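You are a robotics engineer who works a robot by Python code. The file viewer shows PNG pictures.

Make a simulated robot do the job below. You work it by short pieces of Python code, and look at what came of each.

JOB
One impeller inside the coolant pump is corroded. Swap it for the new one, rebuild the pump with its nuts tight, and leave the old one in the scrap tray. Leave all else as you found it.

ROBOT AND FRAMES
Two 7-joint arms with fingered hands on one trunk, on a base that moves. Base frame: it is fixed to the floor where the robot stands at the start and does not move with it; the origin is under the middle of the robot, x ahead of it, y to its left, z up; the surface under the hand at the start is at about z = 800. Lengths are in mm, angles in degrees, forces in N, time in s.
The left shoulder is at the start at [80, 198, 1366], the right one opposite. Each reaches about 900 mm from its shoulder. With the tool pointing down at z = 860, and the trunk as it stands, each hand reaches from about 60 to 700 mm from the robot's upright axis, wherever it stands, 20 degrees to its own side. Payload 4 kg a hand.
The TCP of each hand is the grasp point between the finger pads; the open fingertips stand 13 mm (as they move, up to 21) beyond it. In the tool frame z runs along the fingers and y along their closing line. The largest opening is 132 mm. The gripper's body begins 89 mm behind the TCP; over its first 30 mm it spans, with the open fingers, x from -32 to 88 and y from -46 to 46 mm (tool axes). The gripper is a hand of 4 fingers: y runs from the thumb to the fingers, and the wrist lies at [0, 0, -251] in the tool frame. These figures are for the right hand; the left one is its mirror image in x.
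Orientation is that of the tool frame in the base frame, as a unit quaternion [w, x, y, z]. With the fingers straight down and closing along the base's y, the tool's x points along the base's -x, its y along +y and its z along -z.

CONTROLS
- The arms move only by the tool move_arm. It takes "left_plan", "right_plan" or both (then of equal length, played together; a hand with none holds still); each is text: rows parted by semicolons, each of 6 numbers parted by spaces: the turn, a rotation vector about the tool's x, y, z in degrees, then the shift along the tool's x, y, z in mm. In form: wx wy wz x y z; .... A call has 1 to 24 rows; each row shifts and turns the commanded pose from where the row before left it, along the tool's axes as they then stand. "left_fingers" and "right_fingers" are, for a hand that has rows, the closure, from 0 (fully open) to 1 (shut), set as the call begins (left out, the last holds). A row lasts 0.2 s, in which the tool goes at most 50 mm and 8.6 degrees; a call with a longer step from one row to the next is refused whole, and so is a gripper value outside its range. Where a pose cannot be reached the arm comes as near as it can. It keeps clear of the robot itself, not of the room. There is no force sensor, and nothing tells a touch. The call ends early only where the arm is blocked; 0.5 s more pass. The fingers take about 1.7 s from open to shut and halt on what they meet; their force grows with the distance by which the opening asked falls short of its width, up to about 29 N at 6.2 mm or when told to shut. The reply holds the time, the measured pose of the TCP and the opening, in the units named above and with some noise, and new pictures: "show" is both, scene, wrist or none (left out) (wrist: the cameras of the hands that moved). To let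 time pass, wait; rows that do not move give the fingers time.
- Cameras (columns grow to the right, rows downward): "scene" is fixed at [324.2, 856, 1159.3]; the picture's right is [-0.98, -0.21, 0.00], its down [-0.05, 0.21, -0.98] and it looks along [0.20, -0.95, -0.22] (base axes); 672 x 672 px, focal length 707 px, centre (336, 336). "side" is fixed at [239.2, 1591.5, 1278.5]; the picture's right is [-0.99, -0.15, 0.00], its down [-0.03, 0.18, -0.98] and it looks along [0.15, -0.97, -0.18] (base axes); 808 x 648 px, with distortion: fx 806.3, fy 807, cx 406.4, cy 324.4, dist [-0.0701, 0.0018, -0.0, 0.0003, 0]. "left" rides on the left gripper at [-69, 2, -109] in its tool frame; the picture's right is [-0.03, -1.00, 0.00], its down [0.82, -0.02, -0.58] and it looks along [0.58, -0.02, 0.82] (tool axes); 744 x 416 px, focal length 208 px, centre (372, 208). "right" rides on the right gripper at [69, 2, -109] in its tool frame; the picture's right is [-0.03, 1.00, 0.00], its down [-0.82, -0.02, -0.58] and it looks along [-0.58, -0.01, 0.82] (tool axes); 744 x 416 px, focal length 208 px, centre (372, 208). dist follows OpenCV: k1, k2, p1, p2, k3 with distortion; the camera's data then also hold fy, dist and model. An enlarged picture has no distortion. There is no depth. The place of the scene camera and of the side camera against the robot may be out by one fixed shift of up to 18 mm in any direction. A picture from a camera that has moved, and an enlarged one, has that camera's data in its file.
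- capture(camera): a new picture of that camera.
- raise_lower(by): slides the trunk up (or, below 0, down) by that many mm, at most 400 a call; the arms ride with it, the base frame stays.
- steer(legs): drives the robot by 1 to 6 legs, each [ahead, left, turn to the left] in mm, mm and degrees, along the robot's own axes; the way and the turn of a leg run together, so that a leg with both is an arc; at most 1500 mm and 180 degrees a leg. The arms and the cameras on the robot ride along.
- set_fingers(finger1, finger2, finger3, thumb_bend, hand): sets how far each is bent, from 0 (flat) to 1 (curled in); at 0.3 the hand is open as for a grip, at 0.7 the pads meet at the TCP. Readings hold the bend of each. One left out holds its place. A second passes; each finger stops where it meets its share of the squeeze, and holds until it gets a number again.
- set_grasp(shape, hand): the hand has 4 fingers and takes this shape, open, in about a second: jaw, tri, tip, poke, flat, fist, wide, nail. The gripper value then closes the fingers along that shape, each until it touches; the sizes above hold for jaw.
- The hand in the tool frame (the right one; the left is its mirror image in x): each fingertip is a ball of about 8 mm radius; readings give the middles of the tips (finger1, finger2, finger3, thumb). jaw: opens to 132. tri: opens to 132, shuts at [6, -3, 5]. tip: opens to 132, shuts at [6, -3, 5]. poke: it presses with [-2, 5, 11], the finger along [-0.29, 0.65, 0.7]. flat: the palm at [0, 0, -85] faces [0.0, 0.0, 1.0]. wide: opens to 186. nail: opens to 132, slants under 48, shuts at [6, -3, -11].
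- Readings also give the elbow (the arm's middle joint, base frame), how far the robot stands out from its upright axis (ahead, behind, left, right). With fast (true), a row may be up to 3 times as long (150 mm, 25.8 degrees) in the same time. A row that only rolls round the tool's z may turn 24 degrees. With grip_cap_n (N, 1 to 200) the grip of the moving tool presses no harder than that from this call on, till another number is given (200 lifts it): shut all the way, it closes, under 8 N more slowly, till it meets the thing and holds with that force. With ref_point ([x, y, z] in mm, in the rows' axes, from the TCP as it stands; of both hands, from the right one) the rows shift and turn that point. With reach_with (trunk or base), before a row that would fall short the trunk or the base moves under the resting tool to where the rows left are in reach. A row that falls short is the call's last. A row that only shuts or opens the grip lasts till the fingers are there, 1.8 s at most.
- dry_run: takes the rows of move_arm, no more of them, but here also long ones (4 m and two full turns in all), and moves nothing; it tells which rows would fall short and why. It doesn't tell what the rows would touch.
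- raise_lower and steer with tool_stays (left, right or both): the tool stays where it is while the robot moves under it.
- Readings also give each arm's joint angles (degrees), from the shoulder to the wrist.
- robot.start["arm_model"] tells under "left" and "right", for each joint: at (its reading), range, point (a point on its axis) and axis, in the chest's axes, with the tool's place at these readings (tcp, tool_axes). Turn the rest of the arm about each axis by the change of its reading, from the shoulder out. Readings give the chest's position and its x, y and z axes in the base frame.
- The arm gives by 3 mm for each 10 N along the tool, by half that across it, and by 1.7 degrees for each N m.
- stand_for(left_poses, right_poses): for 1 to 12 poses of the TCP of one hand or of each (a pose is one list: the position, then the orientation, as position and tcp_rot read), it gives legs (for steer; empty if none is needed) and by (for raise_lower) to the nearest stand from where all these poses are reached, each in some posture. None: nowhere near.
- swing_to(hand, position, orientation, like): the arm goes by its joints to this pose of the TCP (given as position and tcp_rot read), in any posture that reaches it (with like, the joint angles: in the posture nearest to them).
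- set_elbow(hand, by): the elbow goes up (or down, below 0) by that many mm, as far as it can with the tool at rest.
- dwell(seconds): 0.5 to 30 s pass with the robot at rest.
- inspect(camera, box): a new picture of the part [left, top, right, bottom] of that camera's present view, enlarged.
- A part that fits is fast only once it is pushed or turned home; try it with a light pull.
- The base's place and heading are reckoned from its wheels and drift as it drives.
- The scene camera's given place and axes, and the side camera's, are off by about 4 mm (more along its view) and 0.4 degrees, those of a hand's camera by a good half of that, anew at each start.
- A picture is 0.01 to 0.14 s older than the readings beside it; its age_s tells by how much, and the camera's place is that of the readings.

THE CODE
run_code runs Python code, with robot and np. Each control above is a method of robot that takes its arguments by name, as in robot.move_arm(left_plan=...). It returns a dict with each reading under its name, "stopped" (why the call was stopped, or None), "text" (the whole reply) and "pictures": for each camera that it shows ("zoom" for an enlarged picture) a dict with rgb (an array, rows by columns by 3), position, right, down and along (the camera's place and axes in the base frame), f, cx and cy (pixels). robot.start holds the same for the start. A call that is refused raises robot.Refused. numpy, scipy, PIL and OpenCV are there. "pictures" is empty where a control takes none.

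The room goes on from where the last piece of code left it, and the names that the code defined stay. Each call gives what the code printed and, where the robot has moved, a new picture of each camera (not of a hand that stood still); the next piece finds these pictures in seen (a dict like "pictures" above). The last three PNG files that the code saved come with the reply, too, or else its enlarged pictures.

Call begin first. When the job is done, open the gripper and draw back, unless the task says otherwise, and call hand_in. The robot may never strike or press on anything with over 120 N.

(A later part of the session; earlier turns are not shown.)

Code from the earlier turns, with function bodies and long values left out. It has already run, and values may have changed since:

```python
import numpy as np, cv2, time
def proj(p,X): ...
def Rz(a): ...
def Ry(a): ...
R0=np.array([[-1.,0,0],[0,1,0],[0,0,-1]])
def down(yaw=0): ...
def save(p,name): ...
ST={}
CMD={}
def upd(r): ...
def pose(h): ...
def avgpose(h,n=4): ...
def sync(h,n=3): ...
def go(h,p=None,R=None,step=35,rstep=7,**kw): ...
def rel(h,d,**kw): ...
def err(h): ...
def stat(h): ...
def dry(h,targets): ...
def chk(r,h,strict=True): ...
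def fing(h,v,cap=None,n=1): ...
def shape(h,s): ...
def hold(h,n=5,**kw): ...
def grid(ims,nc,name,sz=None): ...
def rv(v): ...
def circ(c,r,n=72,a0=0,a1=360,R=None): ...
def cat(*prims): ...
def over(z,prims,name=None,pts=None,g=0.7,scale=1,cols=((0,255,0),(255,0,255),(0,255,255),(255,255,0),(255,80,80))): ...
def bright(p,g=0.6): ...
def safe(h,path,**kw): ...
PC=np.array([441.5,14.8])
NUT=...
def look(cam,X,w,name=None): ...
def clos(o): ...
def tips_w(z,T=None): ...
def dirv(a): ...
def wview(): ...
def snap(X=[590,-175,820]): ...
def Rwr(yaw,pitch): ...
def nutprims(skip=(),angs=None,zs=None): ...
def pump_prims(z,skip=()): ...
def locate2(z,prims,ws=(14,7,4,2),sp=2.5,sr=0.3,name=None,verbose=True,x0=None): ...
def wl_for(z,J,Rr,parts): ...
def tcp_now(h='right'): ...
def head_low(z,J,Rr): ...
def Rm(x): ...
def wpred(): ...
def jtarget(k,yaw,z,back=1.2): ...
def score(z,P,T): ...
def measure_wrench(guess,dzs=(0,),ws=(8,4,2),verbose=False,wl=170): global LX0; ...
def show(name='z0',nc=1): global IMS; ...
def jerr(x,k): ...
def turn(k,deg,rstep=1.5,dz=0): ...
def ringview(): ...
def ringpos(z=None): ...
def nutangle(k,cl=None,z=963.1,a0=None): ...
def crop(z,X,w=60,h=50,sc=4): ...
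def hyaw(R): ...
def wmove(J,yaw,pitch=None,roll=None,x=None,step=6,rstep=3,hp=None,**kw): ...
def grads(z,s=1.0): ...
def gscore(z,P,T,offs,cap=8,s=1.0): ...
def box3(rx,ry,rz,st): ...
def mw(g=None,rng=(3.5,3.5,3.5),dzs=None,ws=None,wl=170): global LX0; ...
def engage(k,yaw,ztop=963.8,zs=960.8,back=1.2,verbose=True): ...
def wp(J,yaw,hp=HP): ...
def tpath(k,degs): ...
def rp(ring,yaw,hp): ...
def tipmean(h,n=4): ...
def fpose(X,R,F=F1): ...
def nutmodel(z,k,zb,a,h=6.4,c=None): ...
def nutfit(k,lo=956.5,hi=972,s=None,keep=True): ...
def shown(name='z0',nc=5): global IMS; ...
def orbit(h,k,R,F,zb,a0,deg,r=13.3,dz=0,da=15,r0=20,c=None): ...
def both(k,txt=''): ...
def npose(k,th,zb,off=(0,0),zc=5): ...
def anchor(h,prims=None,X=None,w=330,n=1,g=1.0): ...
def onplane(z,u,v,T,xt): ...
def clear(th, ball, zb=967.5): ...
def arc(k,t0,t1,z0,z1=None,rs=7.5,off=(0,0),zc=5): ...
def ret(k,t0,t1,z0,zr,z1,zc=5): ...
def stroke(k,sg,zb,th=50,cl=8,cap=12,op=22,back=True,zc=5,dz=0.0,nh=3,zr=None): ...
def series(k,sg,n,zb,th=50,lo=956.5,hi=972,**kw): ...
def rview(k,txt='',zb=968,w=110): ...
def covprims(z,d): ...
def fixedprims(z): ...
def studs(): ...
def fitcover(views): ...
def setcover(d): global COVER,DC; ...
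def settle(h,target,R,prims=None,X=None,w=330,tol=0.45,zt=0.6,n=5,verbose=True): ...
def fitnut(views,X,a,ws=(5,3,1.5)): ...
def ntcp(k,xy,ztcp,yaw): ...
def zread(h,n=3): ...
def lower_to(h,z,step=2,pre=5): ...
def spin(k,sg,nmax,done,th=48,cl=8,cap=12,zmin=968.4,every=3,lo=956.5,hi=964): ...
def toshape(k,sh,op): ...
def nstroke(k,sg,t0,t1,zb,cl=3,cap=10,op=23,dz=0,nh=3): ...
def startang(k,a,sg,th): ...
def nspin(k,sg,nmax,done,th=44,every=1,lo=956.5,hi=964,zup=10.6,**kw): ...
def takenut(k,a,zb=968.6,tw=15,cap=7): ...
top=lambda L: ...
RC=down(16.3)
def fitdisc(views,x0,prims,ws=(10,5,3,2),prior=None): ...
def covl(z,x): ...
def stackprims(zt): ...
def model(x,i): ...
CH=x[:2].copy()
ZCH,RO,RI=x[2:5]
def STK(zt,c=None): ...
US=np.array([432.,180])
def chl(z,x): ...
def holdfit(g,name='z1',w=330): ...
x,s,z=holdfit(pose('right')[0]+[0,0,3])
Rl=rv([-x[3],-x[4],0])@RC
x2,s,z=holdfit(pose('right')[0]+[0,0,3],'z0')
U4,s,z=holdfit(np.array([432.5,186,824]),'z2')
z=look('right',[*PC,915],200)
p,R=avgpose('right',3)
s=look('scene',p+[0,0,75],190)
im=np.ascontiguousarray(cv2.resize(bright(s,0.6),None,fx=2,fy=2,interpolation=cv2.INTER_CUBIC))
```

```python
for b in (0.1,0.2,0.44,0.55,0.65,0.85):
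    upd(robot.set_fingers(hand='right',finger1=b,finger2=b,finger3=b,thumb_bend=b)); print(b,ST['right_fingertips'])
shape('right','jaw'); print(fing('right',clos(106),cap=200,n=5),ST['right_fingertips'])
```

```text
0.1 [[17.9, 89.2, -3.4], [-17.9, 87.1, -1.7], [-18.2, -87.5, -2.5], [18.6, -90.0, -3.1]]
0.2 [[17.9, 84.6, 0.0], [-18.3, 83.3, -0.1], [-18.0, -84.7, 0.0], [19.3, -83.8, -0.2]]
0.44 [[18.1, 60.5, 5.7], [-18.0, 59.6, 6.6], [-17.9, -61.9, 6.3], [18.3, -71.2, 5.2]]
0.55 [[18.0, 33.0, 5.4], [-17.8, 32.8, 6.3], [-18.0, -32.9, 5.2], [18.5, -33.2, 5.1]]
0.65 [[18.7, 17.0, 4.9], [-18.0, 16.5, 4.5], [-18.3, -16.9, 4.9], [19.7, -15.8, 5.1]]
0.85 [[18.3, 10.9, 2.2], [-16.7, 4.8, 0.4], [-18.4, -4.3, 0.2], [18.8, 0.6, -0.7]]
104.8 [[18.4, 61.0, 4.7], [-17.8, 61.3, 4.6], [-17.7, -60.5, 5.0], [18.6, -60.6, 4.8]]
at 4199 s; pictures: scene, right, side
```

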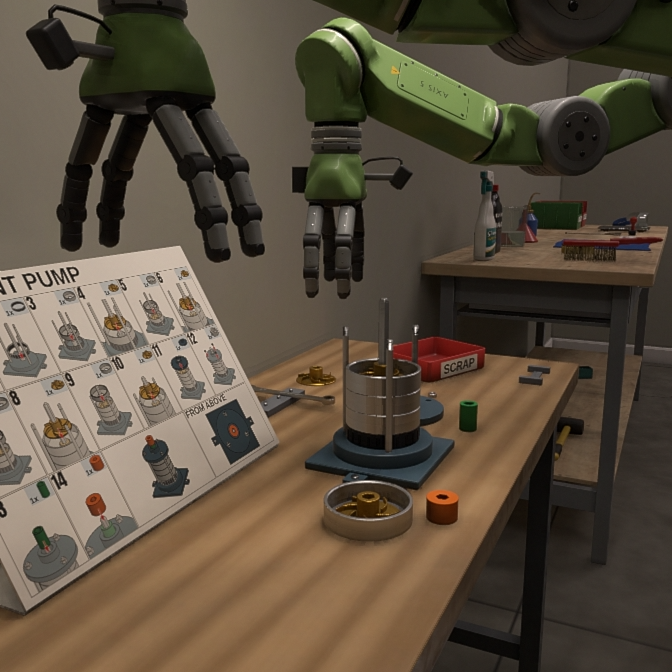

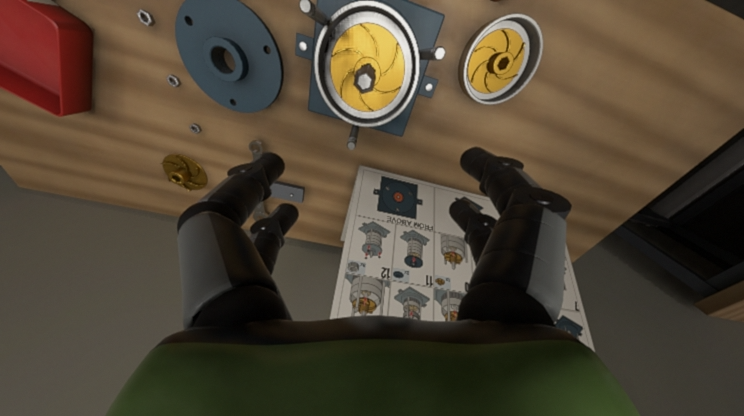

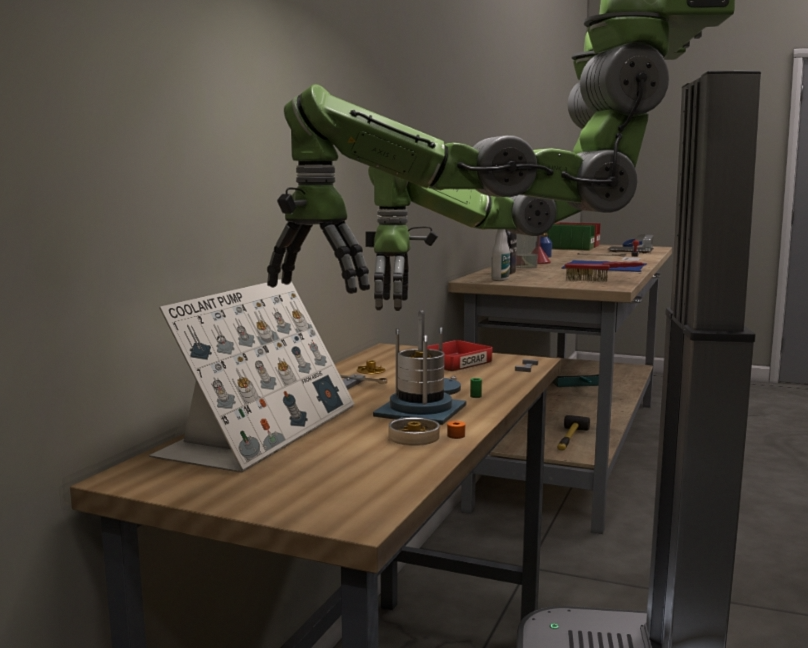

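```python
def fingerpts(b,xs,sy):
    B=[8,14,20.5,56,74,90]
    j3=(np.interp(b,B,[26,31,36.4,58.5,68,76]),np.interp(b,B,[-8,-9.3,-10.3,-16.5,-16,-20])); j2=(np.interp(b,B,[41,44,47,54,55,58]),np.interp(b,B,[-41,-41.5,-42,-49,-47,-48]))
    pts=[(b,5),j3,j2,(28,-88)]; rs=[8,9.5,10.5,11]; o=[]
    for i in range(3):
        for t in np.linspace(0,1,9): o.append([xs,sy*(pts[i][0]*(1-t)+pts[i+1][0]*t),pts[i][1]*(1-t)+pts[i+1][1]*t,rs[i]*(1-t)+rs[i+1]*t,i+t])
    return np.array(o)
def boxpts(lo,hi,st=3):
    g=np.stack(np.meshgrid(*[np.linspace(a,b,max(2,int((b-a)/st)+1)) for a,b in zip(lo,hi)]),-1).reshape(-1,3); return np.c_[g,np.zeros(len(g))]
BODY={'palm':boxpts((-35,-46,-150),(35,46,-86)),'box':boxpts((-53,-8,-134),(-35,8,-104)),'cam':boxpts((64,-16,-136),(92,16,-107))}
def dcyl(P,c,r,zt): 
    rad=np.linalg.norm(P[:,:2]-c,axis=1)-r; dz=P[:,2]-zt
    return np.where((rad<0)&(dz<0),np.maximum(rad,dz),np.hypot(np.maximum(rad,0),np.maximum(dz,0)))
def clearance(p,R,bn,bf,zrim=None):
    parts=dict(BODY); parts['near']=np.vstack([fingerpts(bn,18,s_) for s_ in(1,-1)])[:,:4]; parts['far']=np.vstack([fingerpts(bf,-18,s_) for s_ in(1,-1)])[:,:4]
    out={}
    for n,Q in parts.items():
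        W=Q[:,:3]@R.T+p
        sh=min((dcyl(W,PC,6.9,1004.8)-Q[:,3]).min(),(dcyl(W,PC,4,1009.8)-Q[:,3]).min())
        ro=min((dcyl(W,NUT[k],4,969)-Q[:,3]).min() for k in NUT)
        out[n]=[round(float(sh),1),round(float(ro),1)]
        if zrim is not None:
            rad=np.abs(np.linalg.norm(W[:,:2]-PC,axis=1)-45.6)-1.4; out[n].append(round(float((np.hypot(np.maximum(rad,0),np.maximum(W[:,2]-zrim,0))-Q[:,3]).min()),1))
    return out
def Rlean(yaw,al): return Rz(yaw)@Ry(-al)@R0
def chgrip(c,zbot,yaw,al,d,low=10):
    """axis passes through tool x=-d on the ball plane; lower (near) balls sit low mm over the chamber's bottom"""
    R=Rlean(yaw,al); zc=zbot+low+(18+d)*np.sin(np.radians(al))
    return np.array([*c,zc])-R@np.array([-d,0,5]),R
for zb,al,d in((896.3,18,14),(896.3,17,15),(896.3,16,16),(872.3,20,18),(872.3,23,18)):
    p,R=chgrip(PC,zb,46.3,al,d)
    print(zb,al,d,'balls z',np.round([(p+R@[x_,0,5])[2]-zb for x_ in(18,-18)],1)); print('  open',clearance(p,R,61,61)); print('  shut',clearance(p,R,40,51))
p,R=chgrip(PC,896.3,46.3,18,14)
for S_ in ((540,165),(545,-410),(330,-215)):
    q,_=chgrip(S_,800.1,46.3,18,14); print(S_,dry('right',[(p+[0,0,130],R),(p,R),(p+[0,0,130],R),(np.r_[q[:2],p[2]+130],R),(q,R)])[:150])
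```

```text
896.3 18 14 balls z [10.  21.1]
  open {'palm': [4.1, 23.5], 'box': [18.8, 66.8], 'cam': [101.9, 60.7], 'near': [47.6, 23.9], 'far': [19.6, 15.4]}
  shut {'palm': [4.1, 23.5], 'box': [18.8, 66.8], 'cam': [101.9, 60.7], 'near': [35.4, 23.0], 'far': [19.6, 10.9]}
896.3 17 15 balls z [10.  20.5]
  open {'palm': [3.5, 23.9], 'box': [18.1, 67.0], 'cam': [101.4, 60.9], 'near': [47.2, 24.2], 'far': [19.2, 16.1]}
  shut {'palm': [3.5, 23.9], 'box': [18.1, 67.0], 'cam': [101.4, 60.9], 'near': [36.1, 23.1], 'far': [19.2, 11.8]}
896.3 16 16 balls z [10.  19.9]
  open {'palm': [2.8, 24.3], 'box': [17.5, 67.2], 'cam': [100.9, 61.1], 'near': [46.8, 24.4], 'far': [18.8, 16.9]}
  shut {'palm': [2.8, 24.3], 'box': [17.5, 67.2], 'cam': [100.9, 61.1], 'near': [36.8, 23.3], 'far': [18.8, 12.8]}
872.3 20 18 balls z [10.  22.3]
  open {'palm': [8.2, 2.4], 'box': [0.7, 43.0], 'cam': [108.5, 59.6], 'near': [53.4, 16.2], 'far': [24.5, 18.5]}
  shut {'palm': [8.2, 2.4], 'box': [0.7, 43.0], 'cam': [108.5, 59.6], 'near': [37.5, 16.2], 'far': [24.5, 14.6]}
872.3 23 18 balls z [10.  24.1]
  open {'palm': [13.0, 2.4], 'box': [6.5, 40.2], 'cam': [112.3, 63.4], 'near': [54.5, 18.1], 'far': [28.0, 18.5]}
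  shut {'palm': [13.0, 2.4], 'box': [6.5, 40.2], 'cam': [112.3, 63.4], 'near': [37.0, 18.1], 'far': [28.0, 14.6]}
(540, 165) every row is in reach
right fingertips at the last pose, as now bent (base frame): [[476.0, 187.0, 809.0], [499.0, 212.0, 820.0], [588.0, 128.0, 821.0
(545, -410) right hand would fall short: row 5 (row 5: joint 5 at its end (1 is at the shoulder); short by 55.0 mm and 0.0 degrees; another posture of the arm rea
(330, -215) right hand would fall short: row 5 (row 5: joint 3, 5 at its end (1 is at the shoulder); short by 25.0 mm and 1.0 degrees; another posture of the arm
at 4199 s; pictures: scene, side
```

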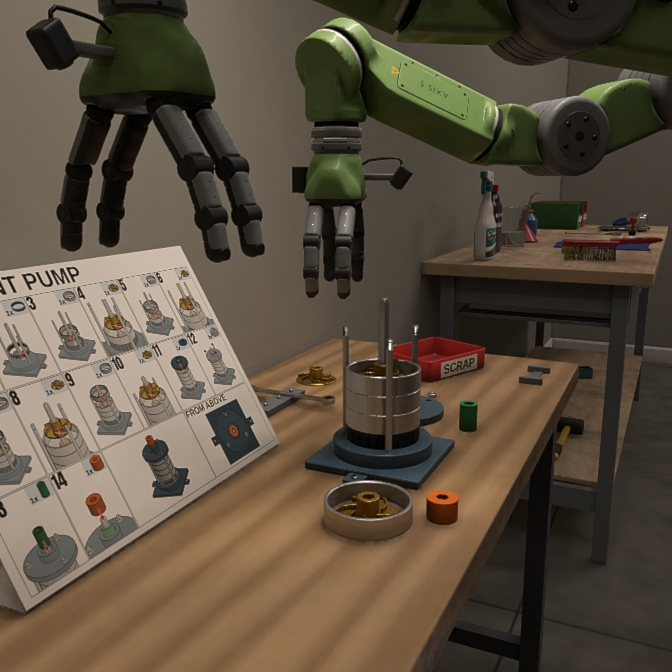

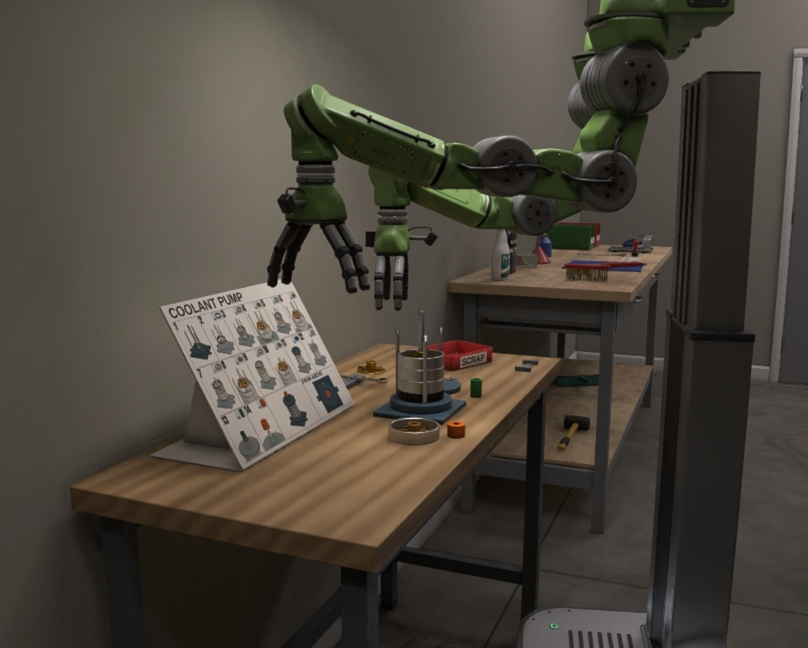

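```python
r=upd(robot.raise_lower(by=-80,tool_stays='both')); chk(r,'right'); sync('right',3); sync('left',2); stat('right'); stat('left')
S3=np.array([545.,186]); pg,RG=chgrip(CH,896.3,46.3,18,14); q3,RG3=chgrip(S3,800.1,-13.7,18,14)
up=np.array([0,0,1.])
t=dry('right',[(pg+140*up,RG),(pg,RG),(pg+140*up,RG),(np.r_[q3[:2],pg[2]+140],RG3),(q3+100*up,RG3),(q3,RG3)]); print(t)
if t.startswith('every'):
    go('right',pg+140*up,RG,step=20,rstep=5); go('right',pg+70*up,RG,step=12); hold('right',2)
    c,e=anchor('right',STK(920.25),[*PC,925],280,n=2,g=0.8); print(e)
    go('right',pg+30*up,RG,step=6); c,e=anchor('right',STK(920.25),[*PC,925],330,g=0.6); print(e)
    over(c,[STK(920.25)],'z1',scale=2); save(bright(look('scene',[*PC,960],170),0.7),'z0'); stat('right')
```

```text
EXTRA right hand out of reach, approached as far as the arm can : row 1
right pos [ 501.9   20.2 1033. ] err [-0.03  0.    0.  ] [-0. -0.  0.] open 104.8 q [-27.6, 5.2, 52.8, 56.4, 117.1, 150.9, 51.9] chest 1418.0 t 4204.0
left pos [ 558.7  380.5 1113.9] err [0. 0. 0.] [0. 0. 0.] open 131.7 q [20.8, 15.1, 72.0, 25.3, 120.4, 147.2, -100.4] chest 1418.0 t 4204.0
right hand would fall short: row 6 (row 6: the arm is stretched; short by 16.0 mm and 0.0 degrees; the last pose is in reach with the trunk moved by -150.0 mm; with reach_with the robot looks for a place from which the rows are in reach)
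right fingertips at the last pose, as now bent (base frame): [[530.0, 254.0, 812.0], [563.0, 246.0, 823.0], [534.0, 128.0, 823.0], [500.0, 136.0, 812.0]]
at 4204 s; pictures: scene, side
```

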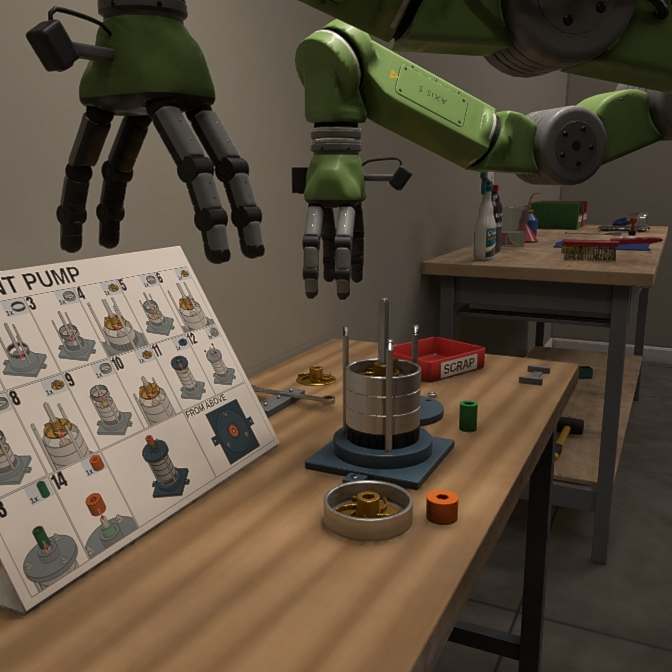

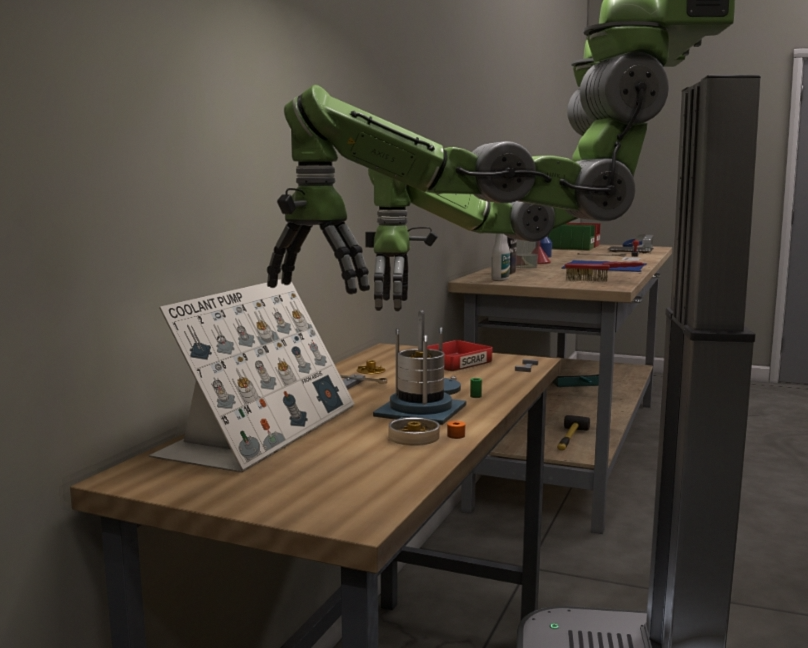

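```python
safe('right',[((500,-170,1050),down(10))],step=25)
r=upd(robot.raise_lower(by=-70)); chk(r,'right'); print(r['stopped']); sync('right',3); sync('left',2); stat('right'); stat('left')
t=dry('right',[(np.array([450,-150,1052.]),RG),(pg+140*up,RG),(pg,RG),(pg+140*up,RG),(np.r_[q3[:2],pg[2]+140],RG3),(q3+100*up,RG3),(q3,RG3)]); print(t)
if t.startswith('every'):
    go('right',(450,-150,1052),RG,step=20,rstep=5)
    go('right',pg+140*up,RG,step=20,rstep=5); go('right',pg+70*up,RG,step=12); hold('right',2)
    c,e=anchor('right',STK(920.25),[*PC,925],280,n=2,g=0.8); print(e)
    go('right',pg+30*up,RG,step=6); c,e=anchor('right',STK(920.25),[*PC,925],330,g=0.6); print(e)
    over(c,[STK(920.25)],'z1',scale=2); save(bright(look('scene',[*PC,960],170),0.7),'z0'); stat('right')
```

```text
None
right pos [ 501.6 -169.2  982.6] err [-0.03  0.   -0.1 ] [-0.  0. -0.] open 104.8 q [-3.7, -12.9, 71.7, 55.4, 117.9, 150.6, 21.3] chest 1361.7 t 4210.7
left pos [ 559.1  379.1 1042.7] err [ 0.    0.   -0.05] [ 0. -0.  0.] open 131.7 q [20.8, 14.5, 67.9, 29.9, 120.5, 147.0, -100.3] chest 1361.7 t 4210.7
every row is in reach
right fingertips at the last pose, as now bent (base frame): [[528.0, 252.0, 808.0], [561.0, 244.0, 819.0], [533.0, 125.0, 819.0], [498.0, 134.0, 808.0]]
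[-2.8  -1.76 -1.5 ]
[-1.12 -1.31  1.01]
right pos [431.9   3.3 946. ] err [ 1.54  0.32 -1.22] [-0.43 -0.01  0.21] open 104.8 q [-26.3, -25.1, 53.4, 88.7, 142.6, 124.0, 28.9] chest 1361.2 t 4219.2
at 4219 s; pictures: scene, right, left, side, z1.png, z0.png
```

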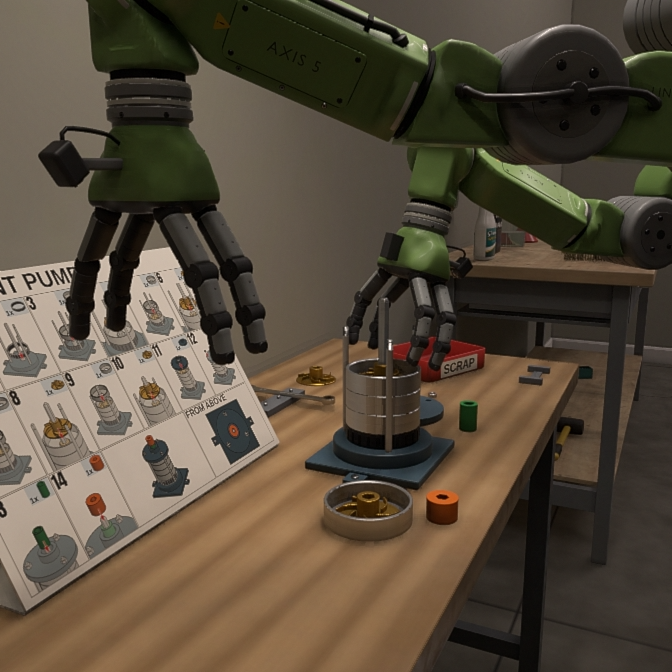

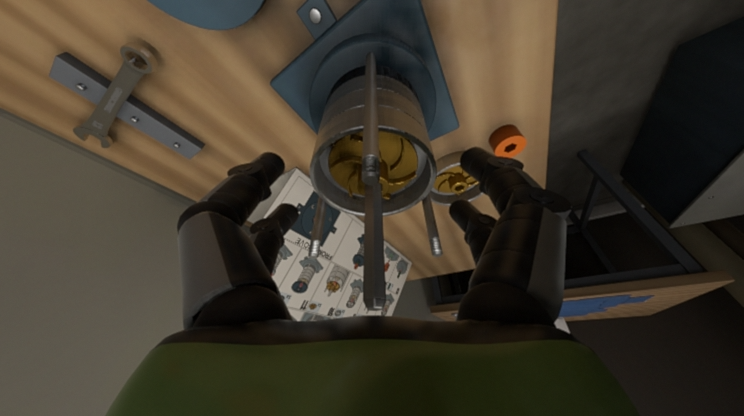

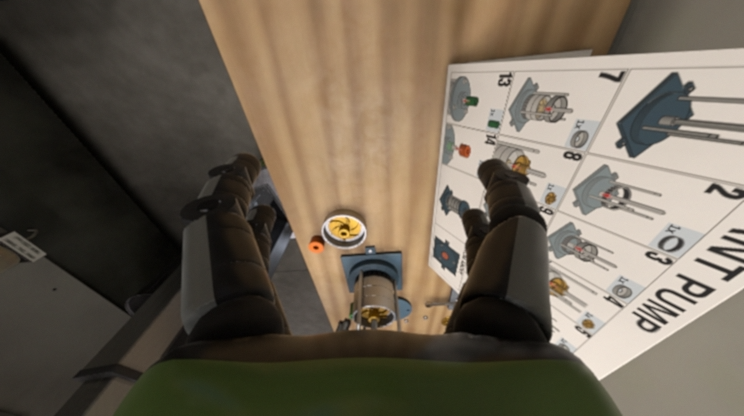

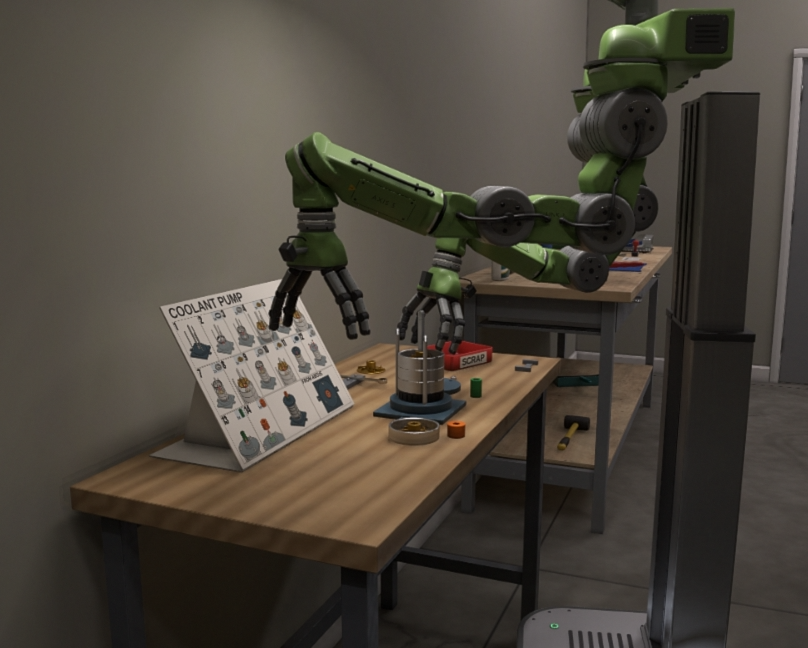

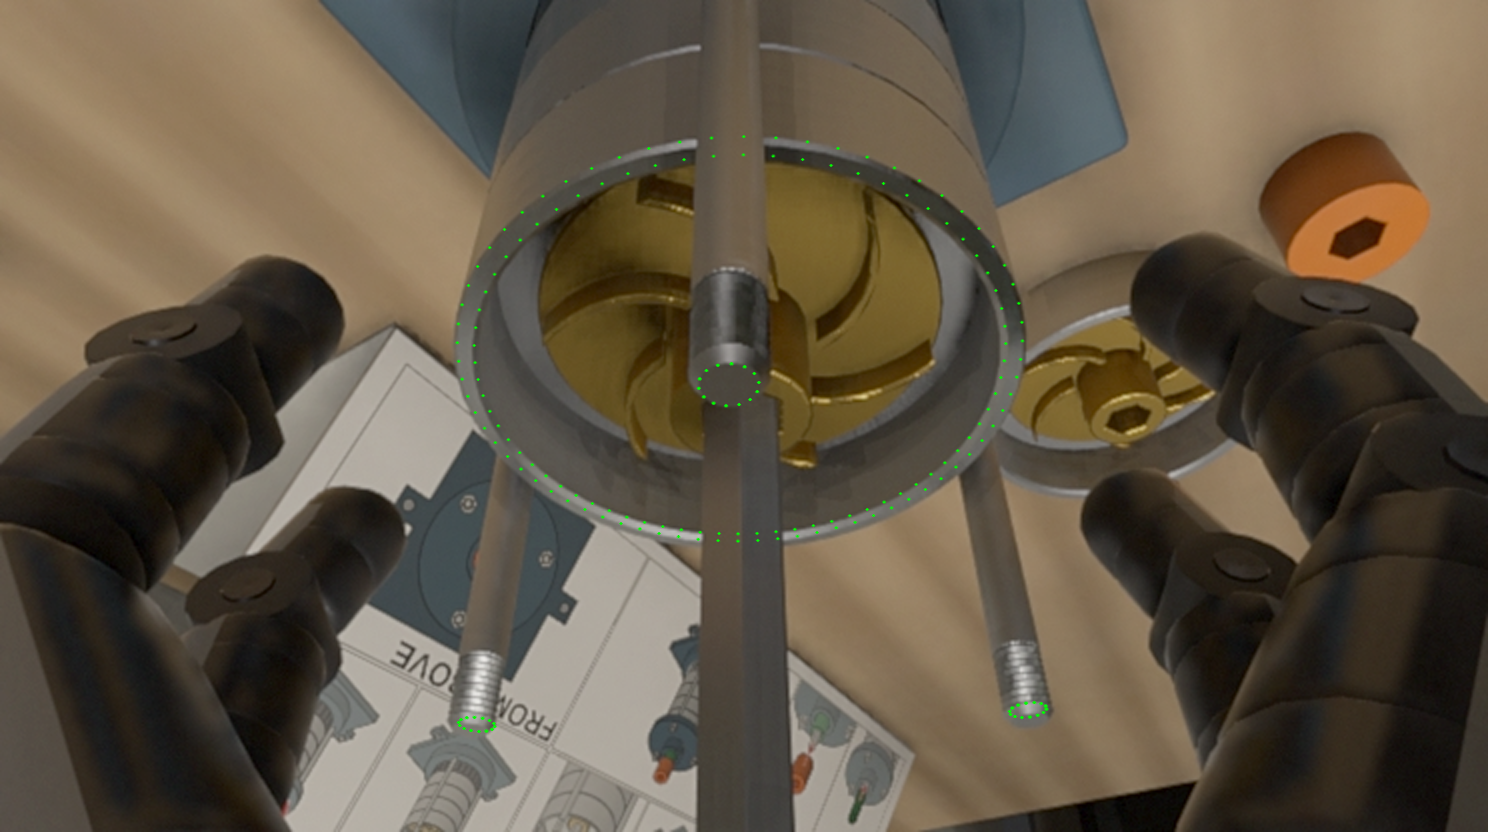

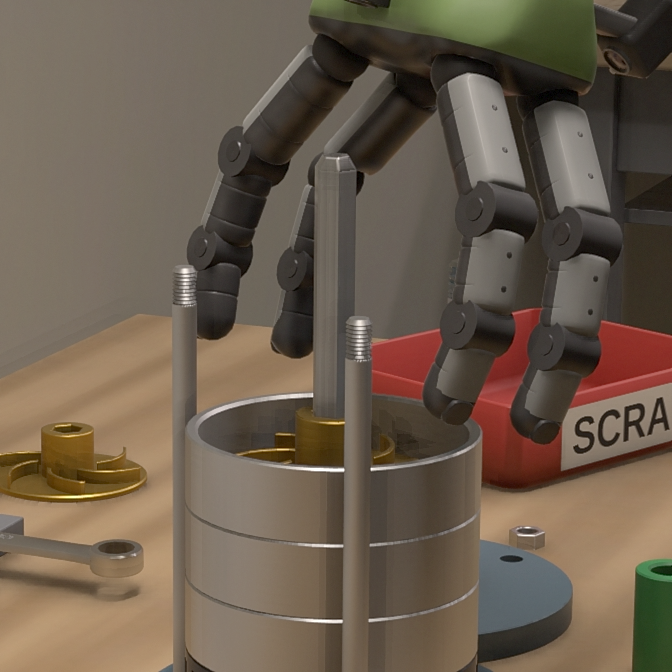

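```python
safe('left',[((500,520,1040),down(75))])
go('right',pg+10*up,RG,step=4); c,e=anchor('right',STK(920.25),[*PC,925],330,g=0.6); print(e)
go('right',pg,RG,step=2); c=settle('right',pg,RG,STK(920.25),[*PC,925],330,tol=0.6,n=3)
print(np.round(tips_w(c)-[0,0,896.3],1)); save(bright(look('scene',[*PC,955],150),0.7),'z0'); save(bright(look('side',[*PC,955],135),0.7),'z1')
```

```text
[ 1.13  0.17 -0.05]
  e [ 0.36  1.02 -0.88]  e [ 0.05  0.23 -0.62]  e [-0.69 -0.16 -0.41]  e [ 0.56 -0.53  0.83]
[[376.   32.9  10.8]
 [399.1  58.4  22. ]
 [488.4 -24.4  22.1]
 [465.  -49.9  11.1]]
at 4225 s; pictures: scene, right, left, side, z0.png, z1.png
```

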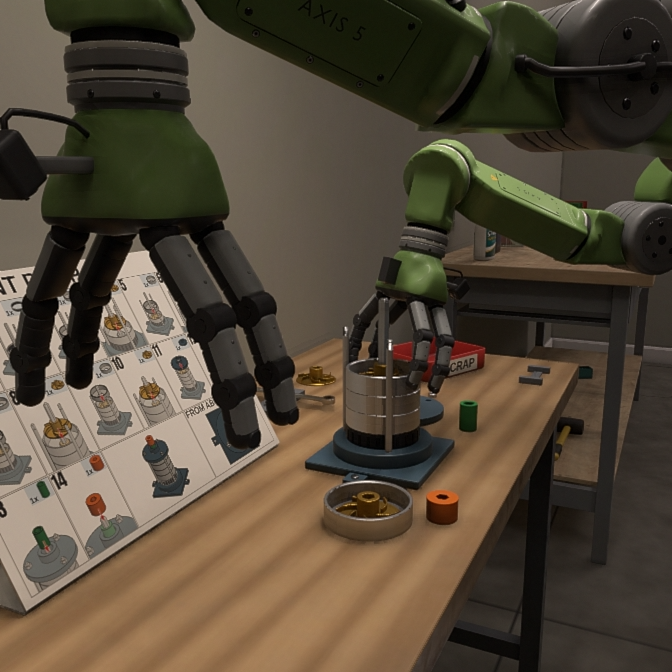

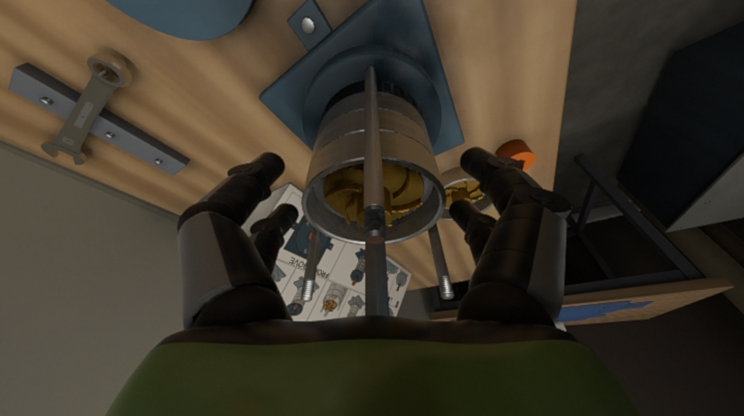

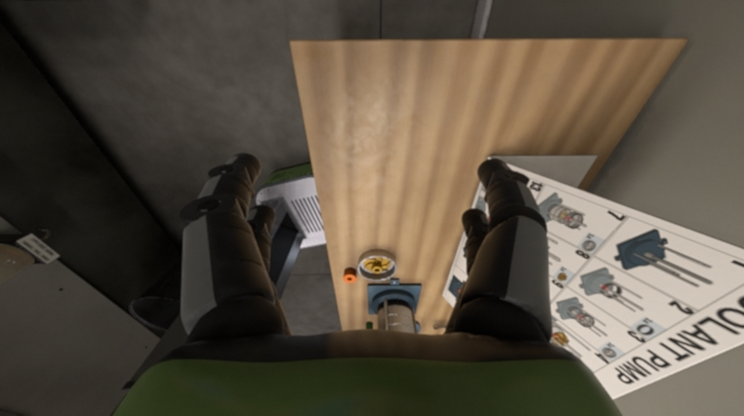

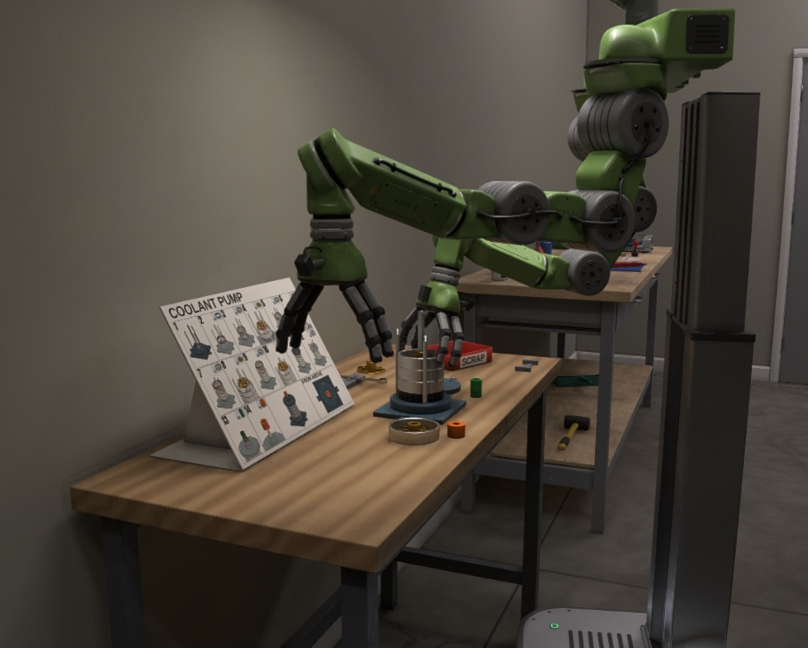

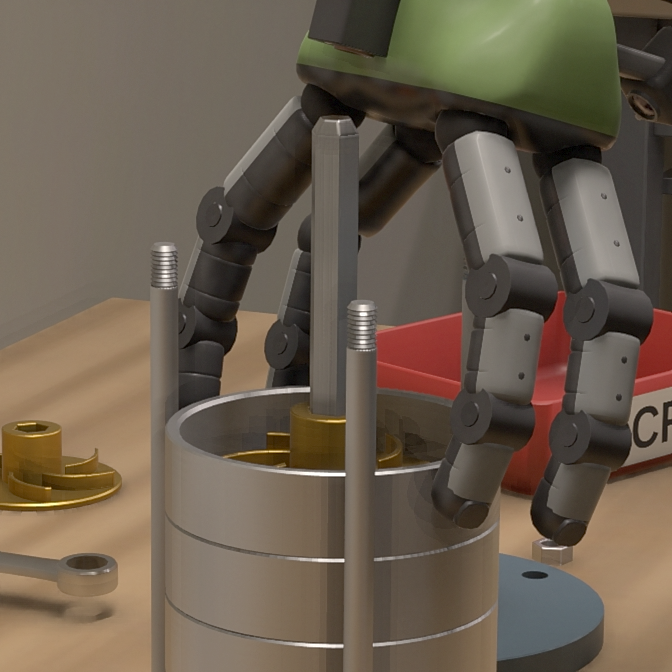

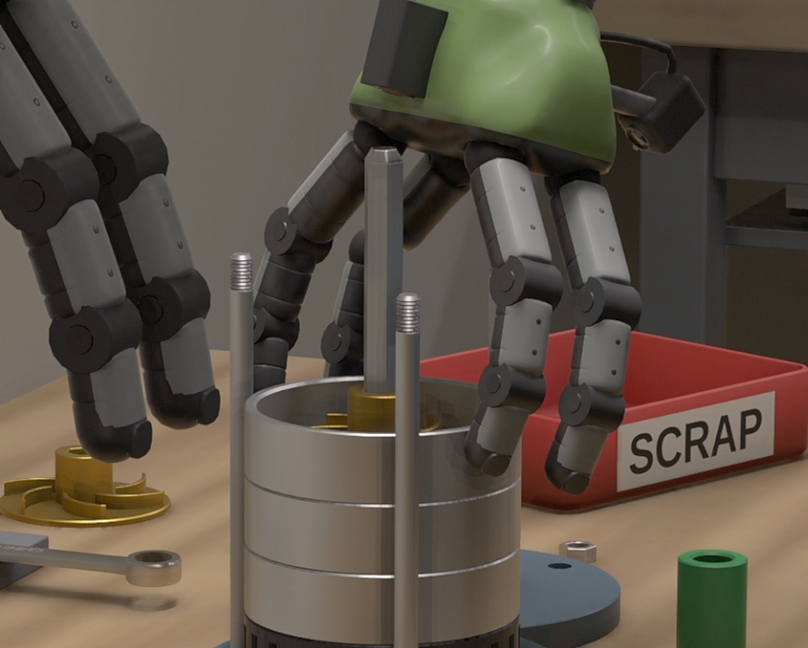

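```python
rel('right',[0,0,-1.3],step=1); c,e=anchor('right',STK(920.25),[*PC,925],330,g=0); print(np.round(tips_w(c)-[0,0,896.3],1))
print(fing('right',1.0,cap=7,n=1),ST['right_fingertips']); hold('right',2); print(ST['right_fingertips'],err('right'))
IM=[bright(look('scene',[*PC,935],135),0.7)]
print(fing('right',1.0,cap=12,n=3),ST['right_fingertips'],err('right'))
rel('right',[0,0,9],step=1.5); print(ST['right_fingertips'],err('right')); IM.append(bright(look('scene',[*PC,935],135),0.7)); grid(IM,2,'z0')
z=look('right',[*PC,925],330); save(bright(z,0.7),'z1')
```

```text
[[376.2  34.5  10.4]
 [399.9  59.7  21.3]
 [488.1 -24.2  20.1]
 [464.2 -49.4   9.5]]
81.8 [[17.5, 43.2, 4.6], [-17.9, 51.6, 5.4], [-17.3, -52.9, 5.6], [19.5, -44.4, 5.1]]
[[18.1, 42.4, 5.9], [-18.2, 51.1, 5.0], [-17.3, -52.9, 5.6], [19.5, -44.4, 5.1]] (array([0.59, 1.  , 0.37]), array([-0.01,  0.71,  0.16]))
75.6 [[18.1, 42.4, 5.9], [-18.2, 51.1, 5.0], [-17.6, -51.8, 4.1], [19.6, -42.9, 5.0]] (array([0.59, 2.  , 0.37]), array([-0.01,  0.71,  0.16]))
[[17.2, 40.6, 4.9], [-18.2, 51.1, 5.0], [-18.0, -52.7, 4.7], [19.6, -42.9, 5.0]] (array([ 1.59,  1.6 , -1.03]), array([-0.06,  0.83,  0.12]))
at 4231 s; pictures: scene, right, side, z0.png, z1.png
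```

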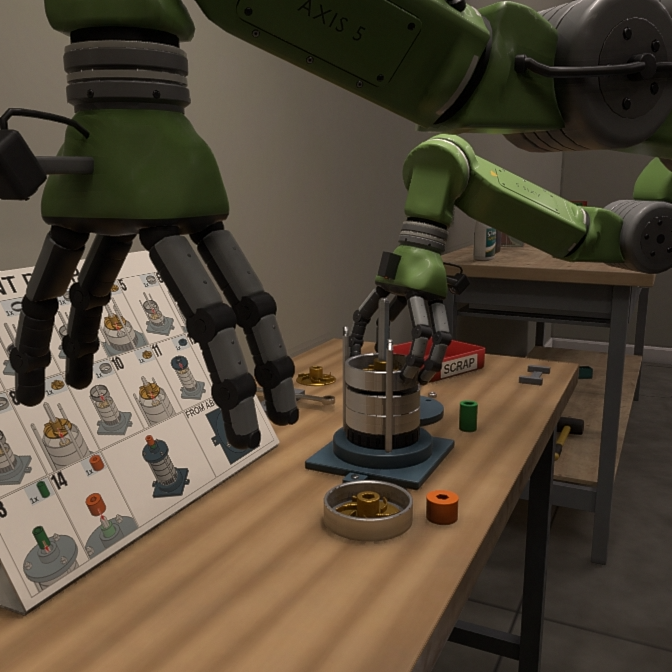

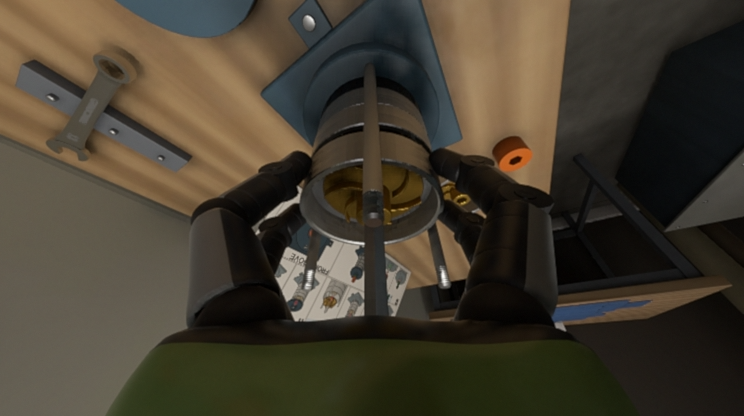

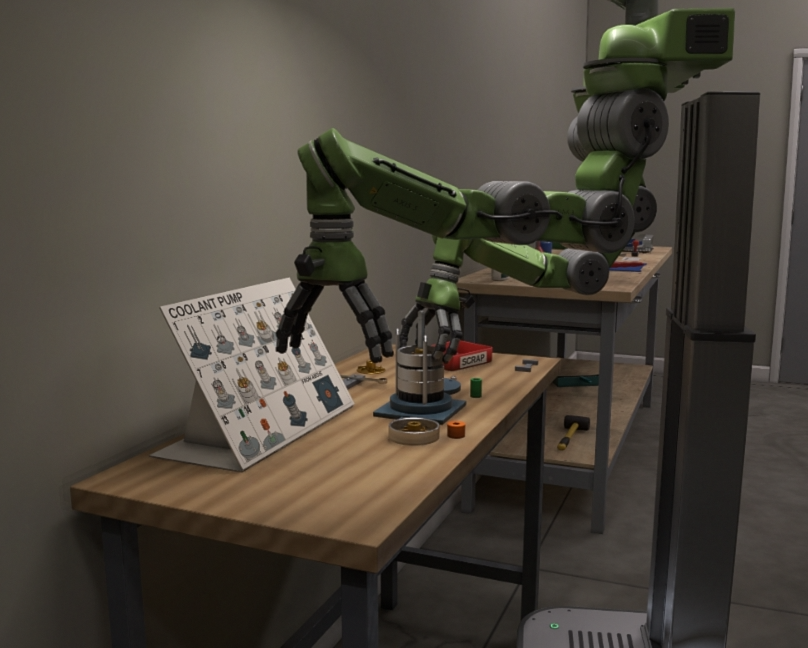

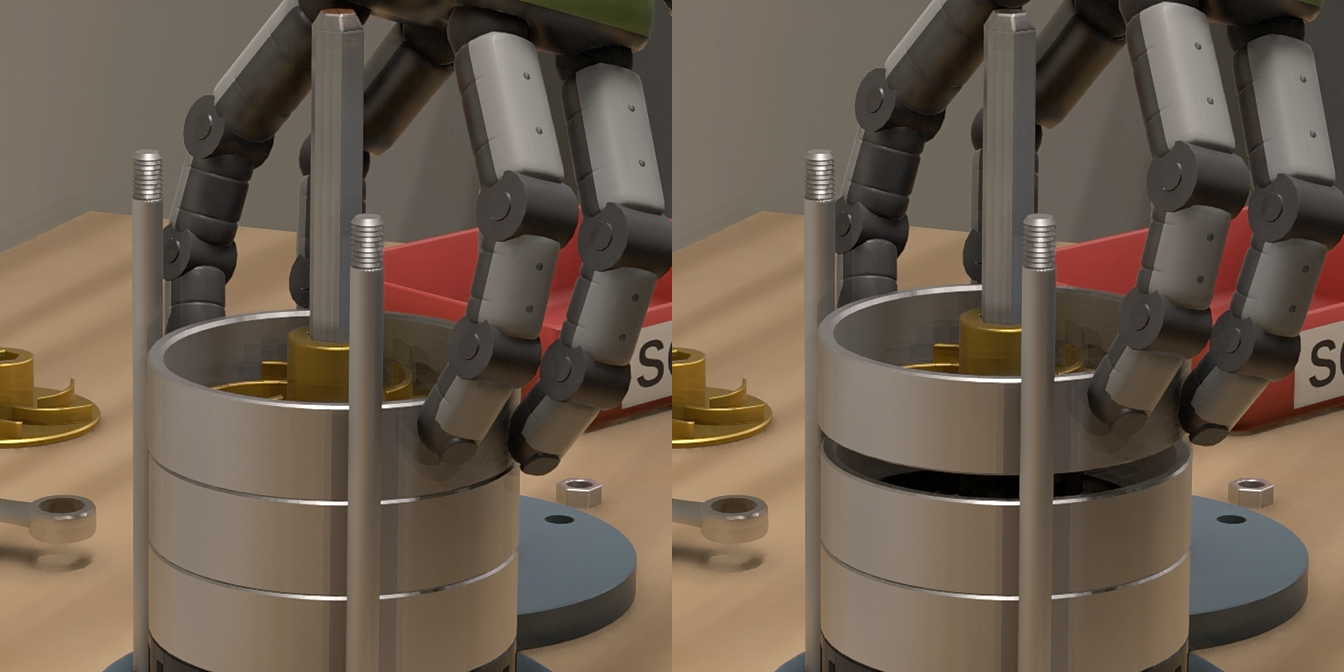

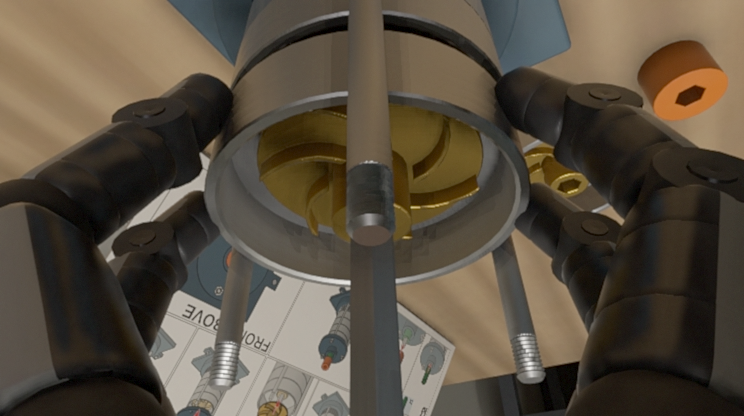

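```python
IM=[]
for dz in (15,25,25,18):
    rel('right',[0,0,dz],step=2.5); e=err('right'); print(np.round(pose('right')[0],1),e,ST['right_fingertips'])
    IM.append(cv2.resize(bright(look('scene',[*PC,955],150),0.7),(560,560)))
    if e[0][2]<-7: print('lag'); break
upd(robot.dwell(seconds=2)); print(ST['right_fingertips'])
grid(IM,2,'z0')
x,s,z=holdfit(np.array([*PC,920.3+91])); print(x,z['T'][0])
```

```text
[432.9   4.1 938.2] (array([ 1.59,  0.6 , -1.53]), array([0.03, 0.87, 0.25])) [[17.2, 40.6, 4.9], [-18.2, 51.1, 5.0], [-17.5, -52.3, 4.9], [19.6, -42.9, 5.0]]
[433.4   5.3 963.9] (array([ 2.09,  1.8 , -0.83]), array([-0.21,  0.89,  0.12])) [[17.2, 39.4, 5.3], [-18.2, 51.1, 5.0], [-17.5, -52.3, 4.9], [18.9, -41.7, 5.4]]
[431.8   6.4 987.6] (array([ 0.49,  2.9 , -2.13]), array([-0.11,  0.94,  0.13])) [[17.2, 39.4, 5.3], [-18.2, 51.1, 5.0], [-17.5, -52.3, 4.9], [19.4, -42.1, 5.7]]
[ 434.1    4.9 1007.8] (array([2.79, 1.4 , 0.07]), array([-0.2 ,  0.67, -0.17])) [[18.5, 39.1, 4.9], [-18.2, 51.1, 5.0], [-17.5, -52.3, 4.9], [18.2, -41.8, 6.4]]
[[18.5, 39.1, 4.9], [-18.2, 51.1, 5.0], [-17.5, -52.3, 4.9], [18.2, -41.8, 6.4]]
fit n 135 of 320 med 0.54 inl 0.72
[ 444.14   14.65 1009.8     0.53    1.51] [ 433.75    4.14 1007.98]
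at 4242 s; pictures: scene, right, side, z0.png, z1.png
```

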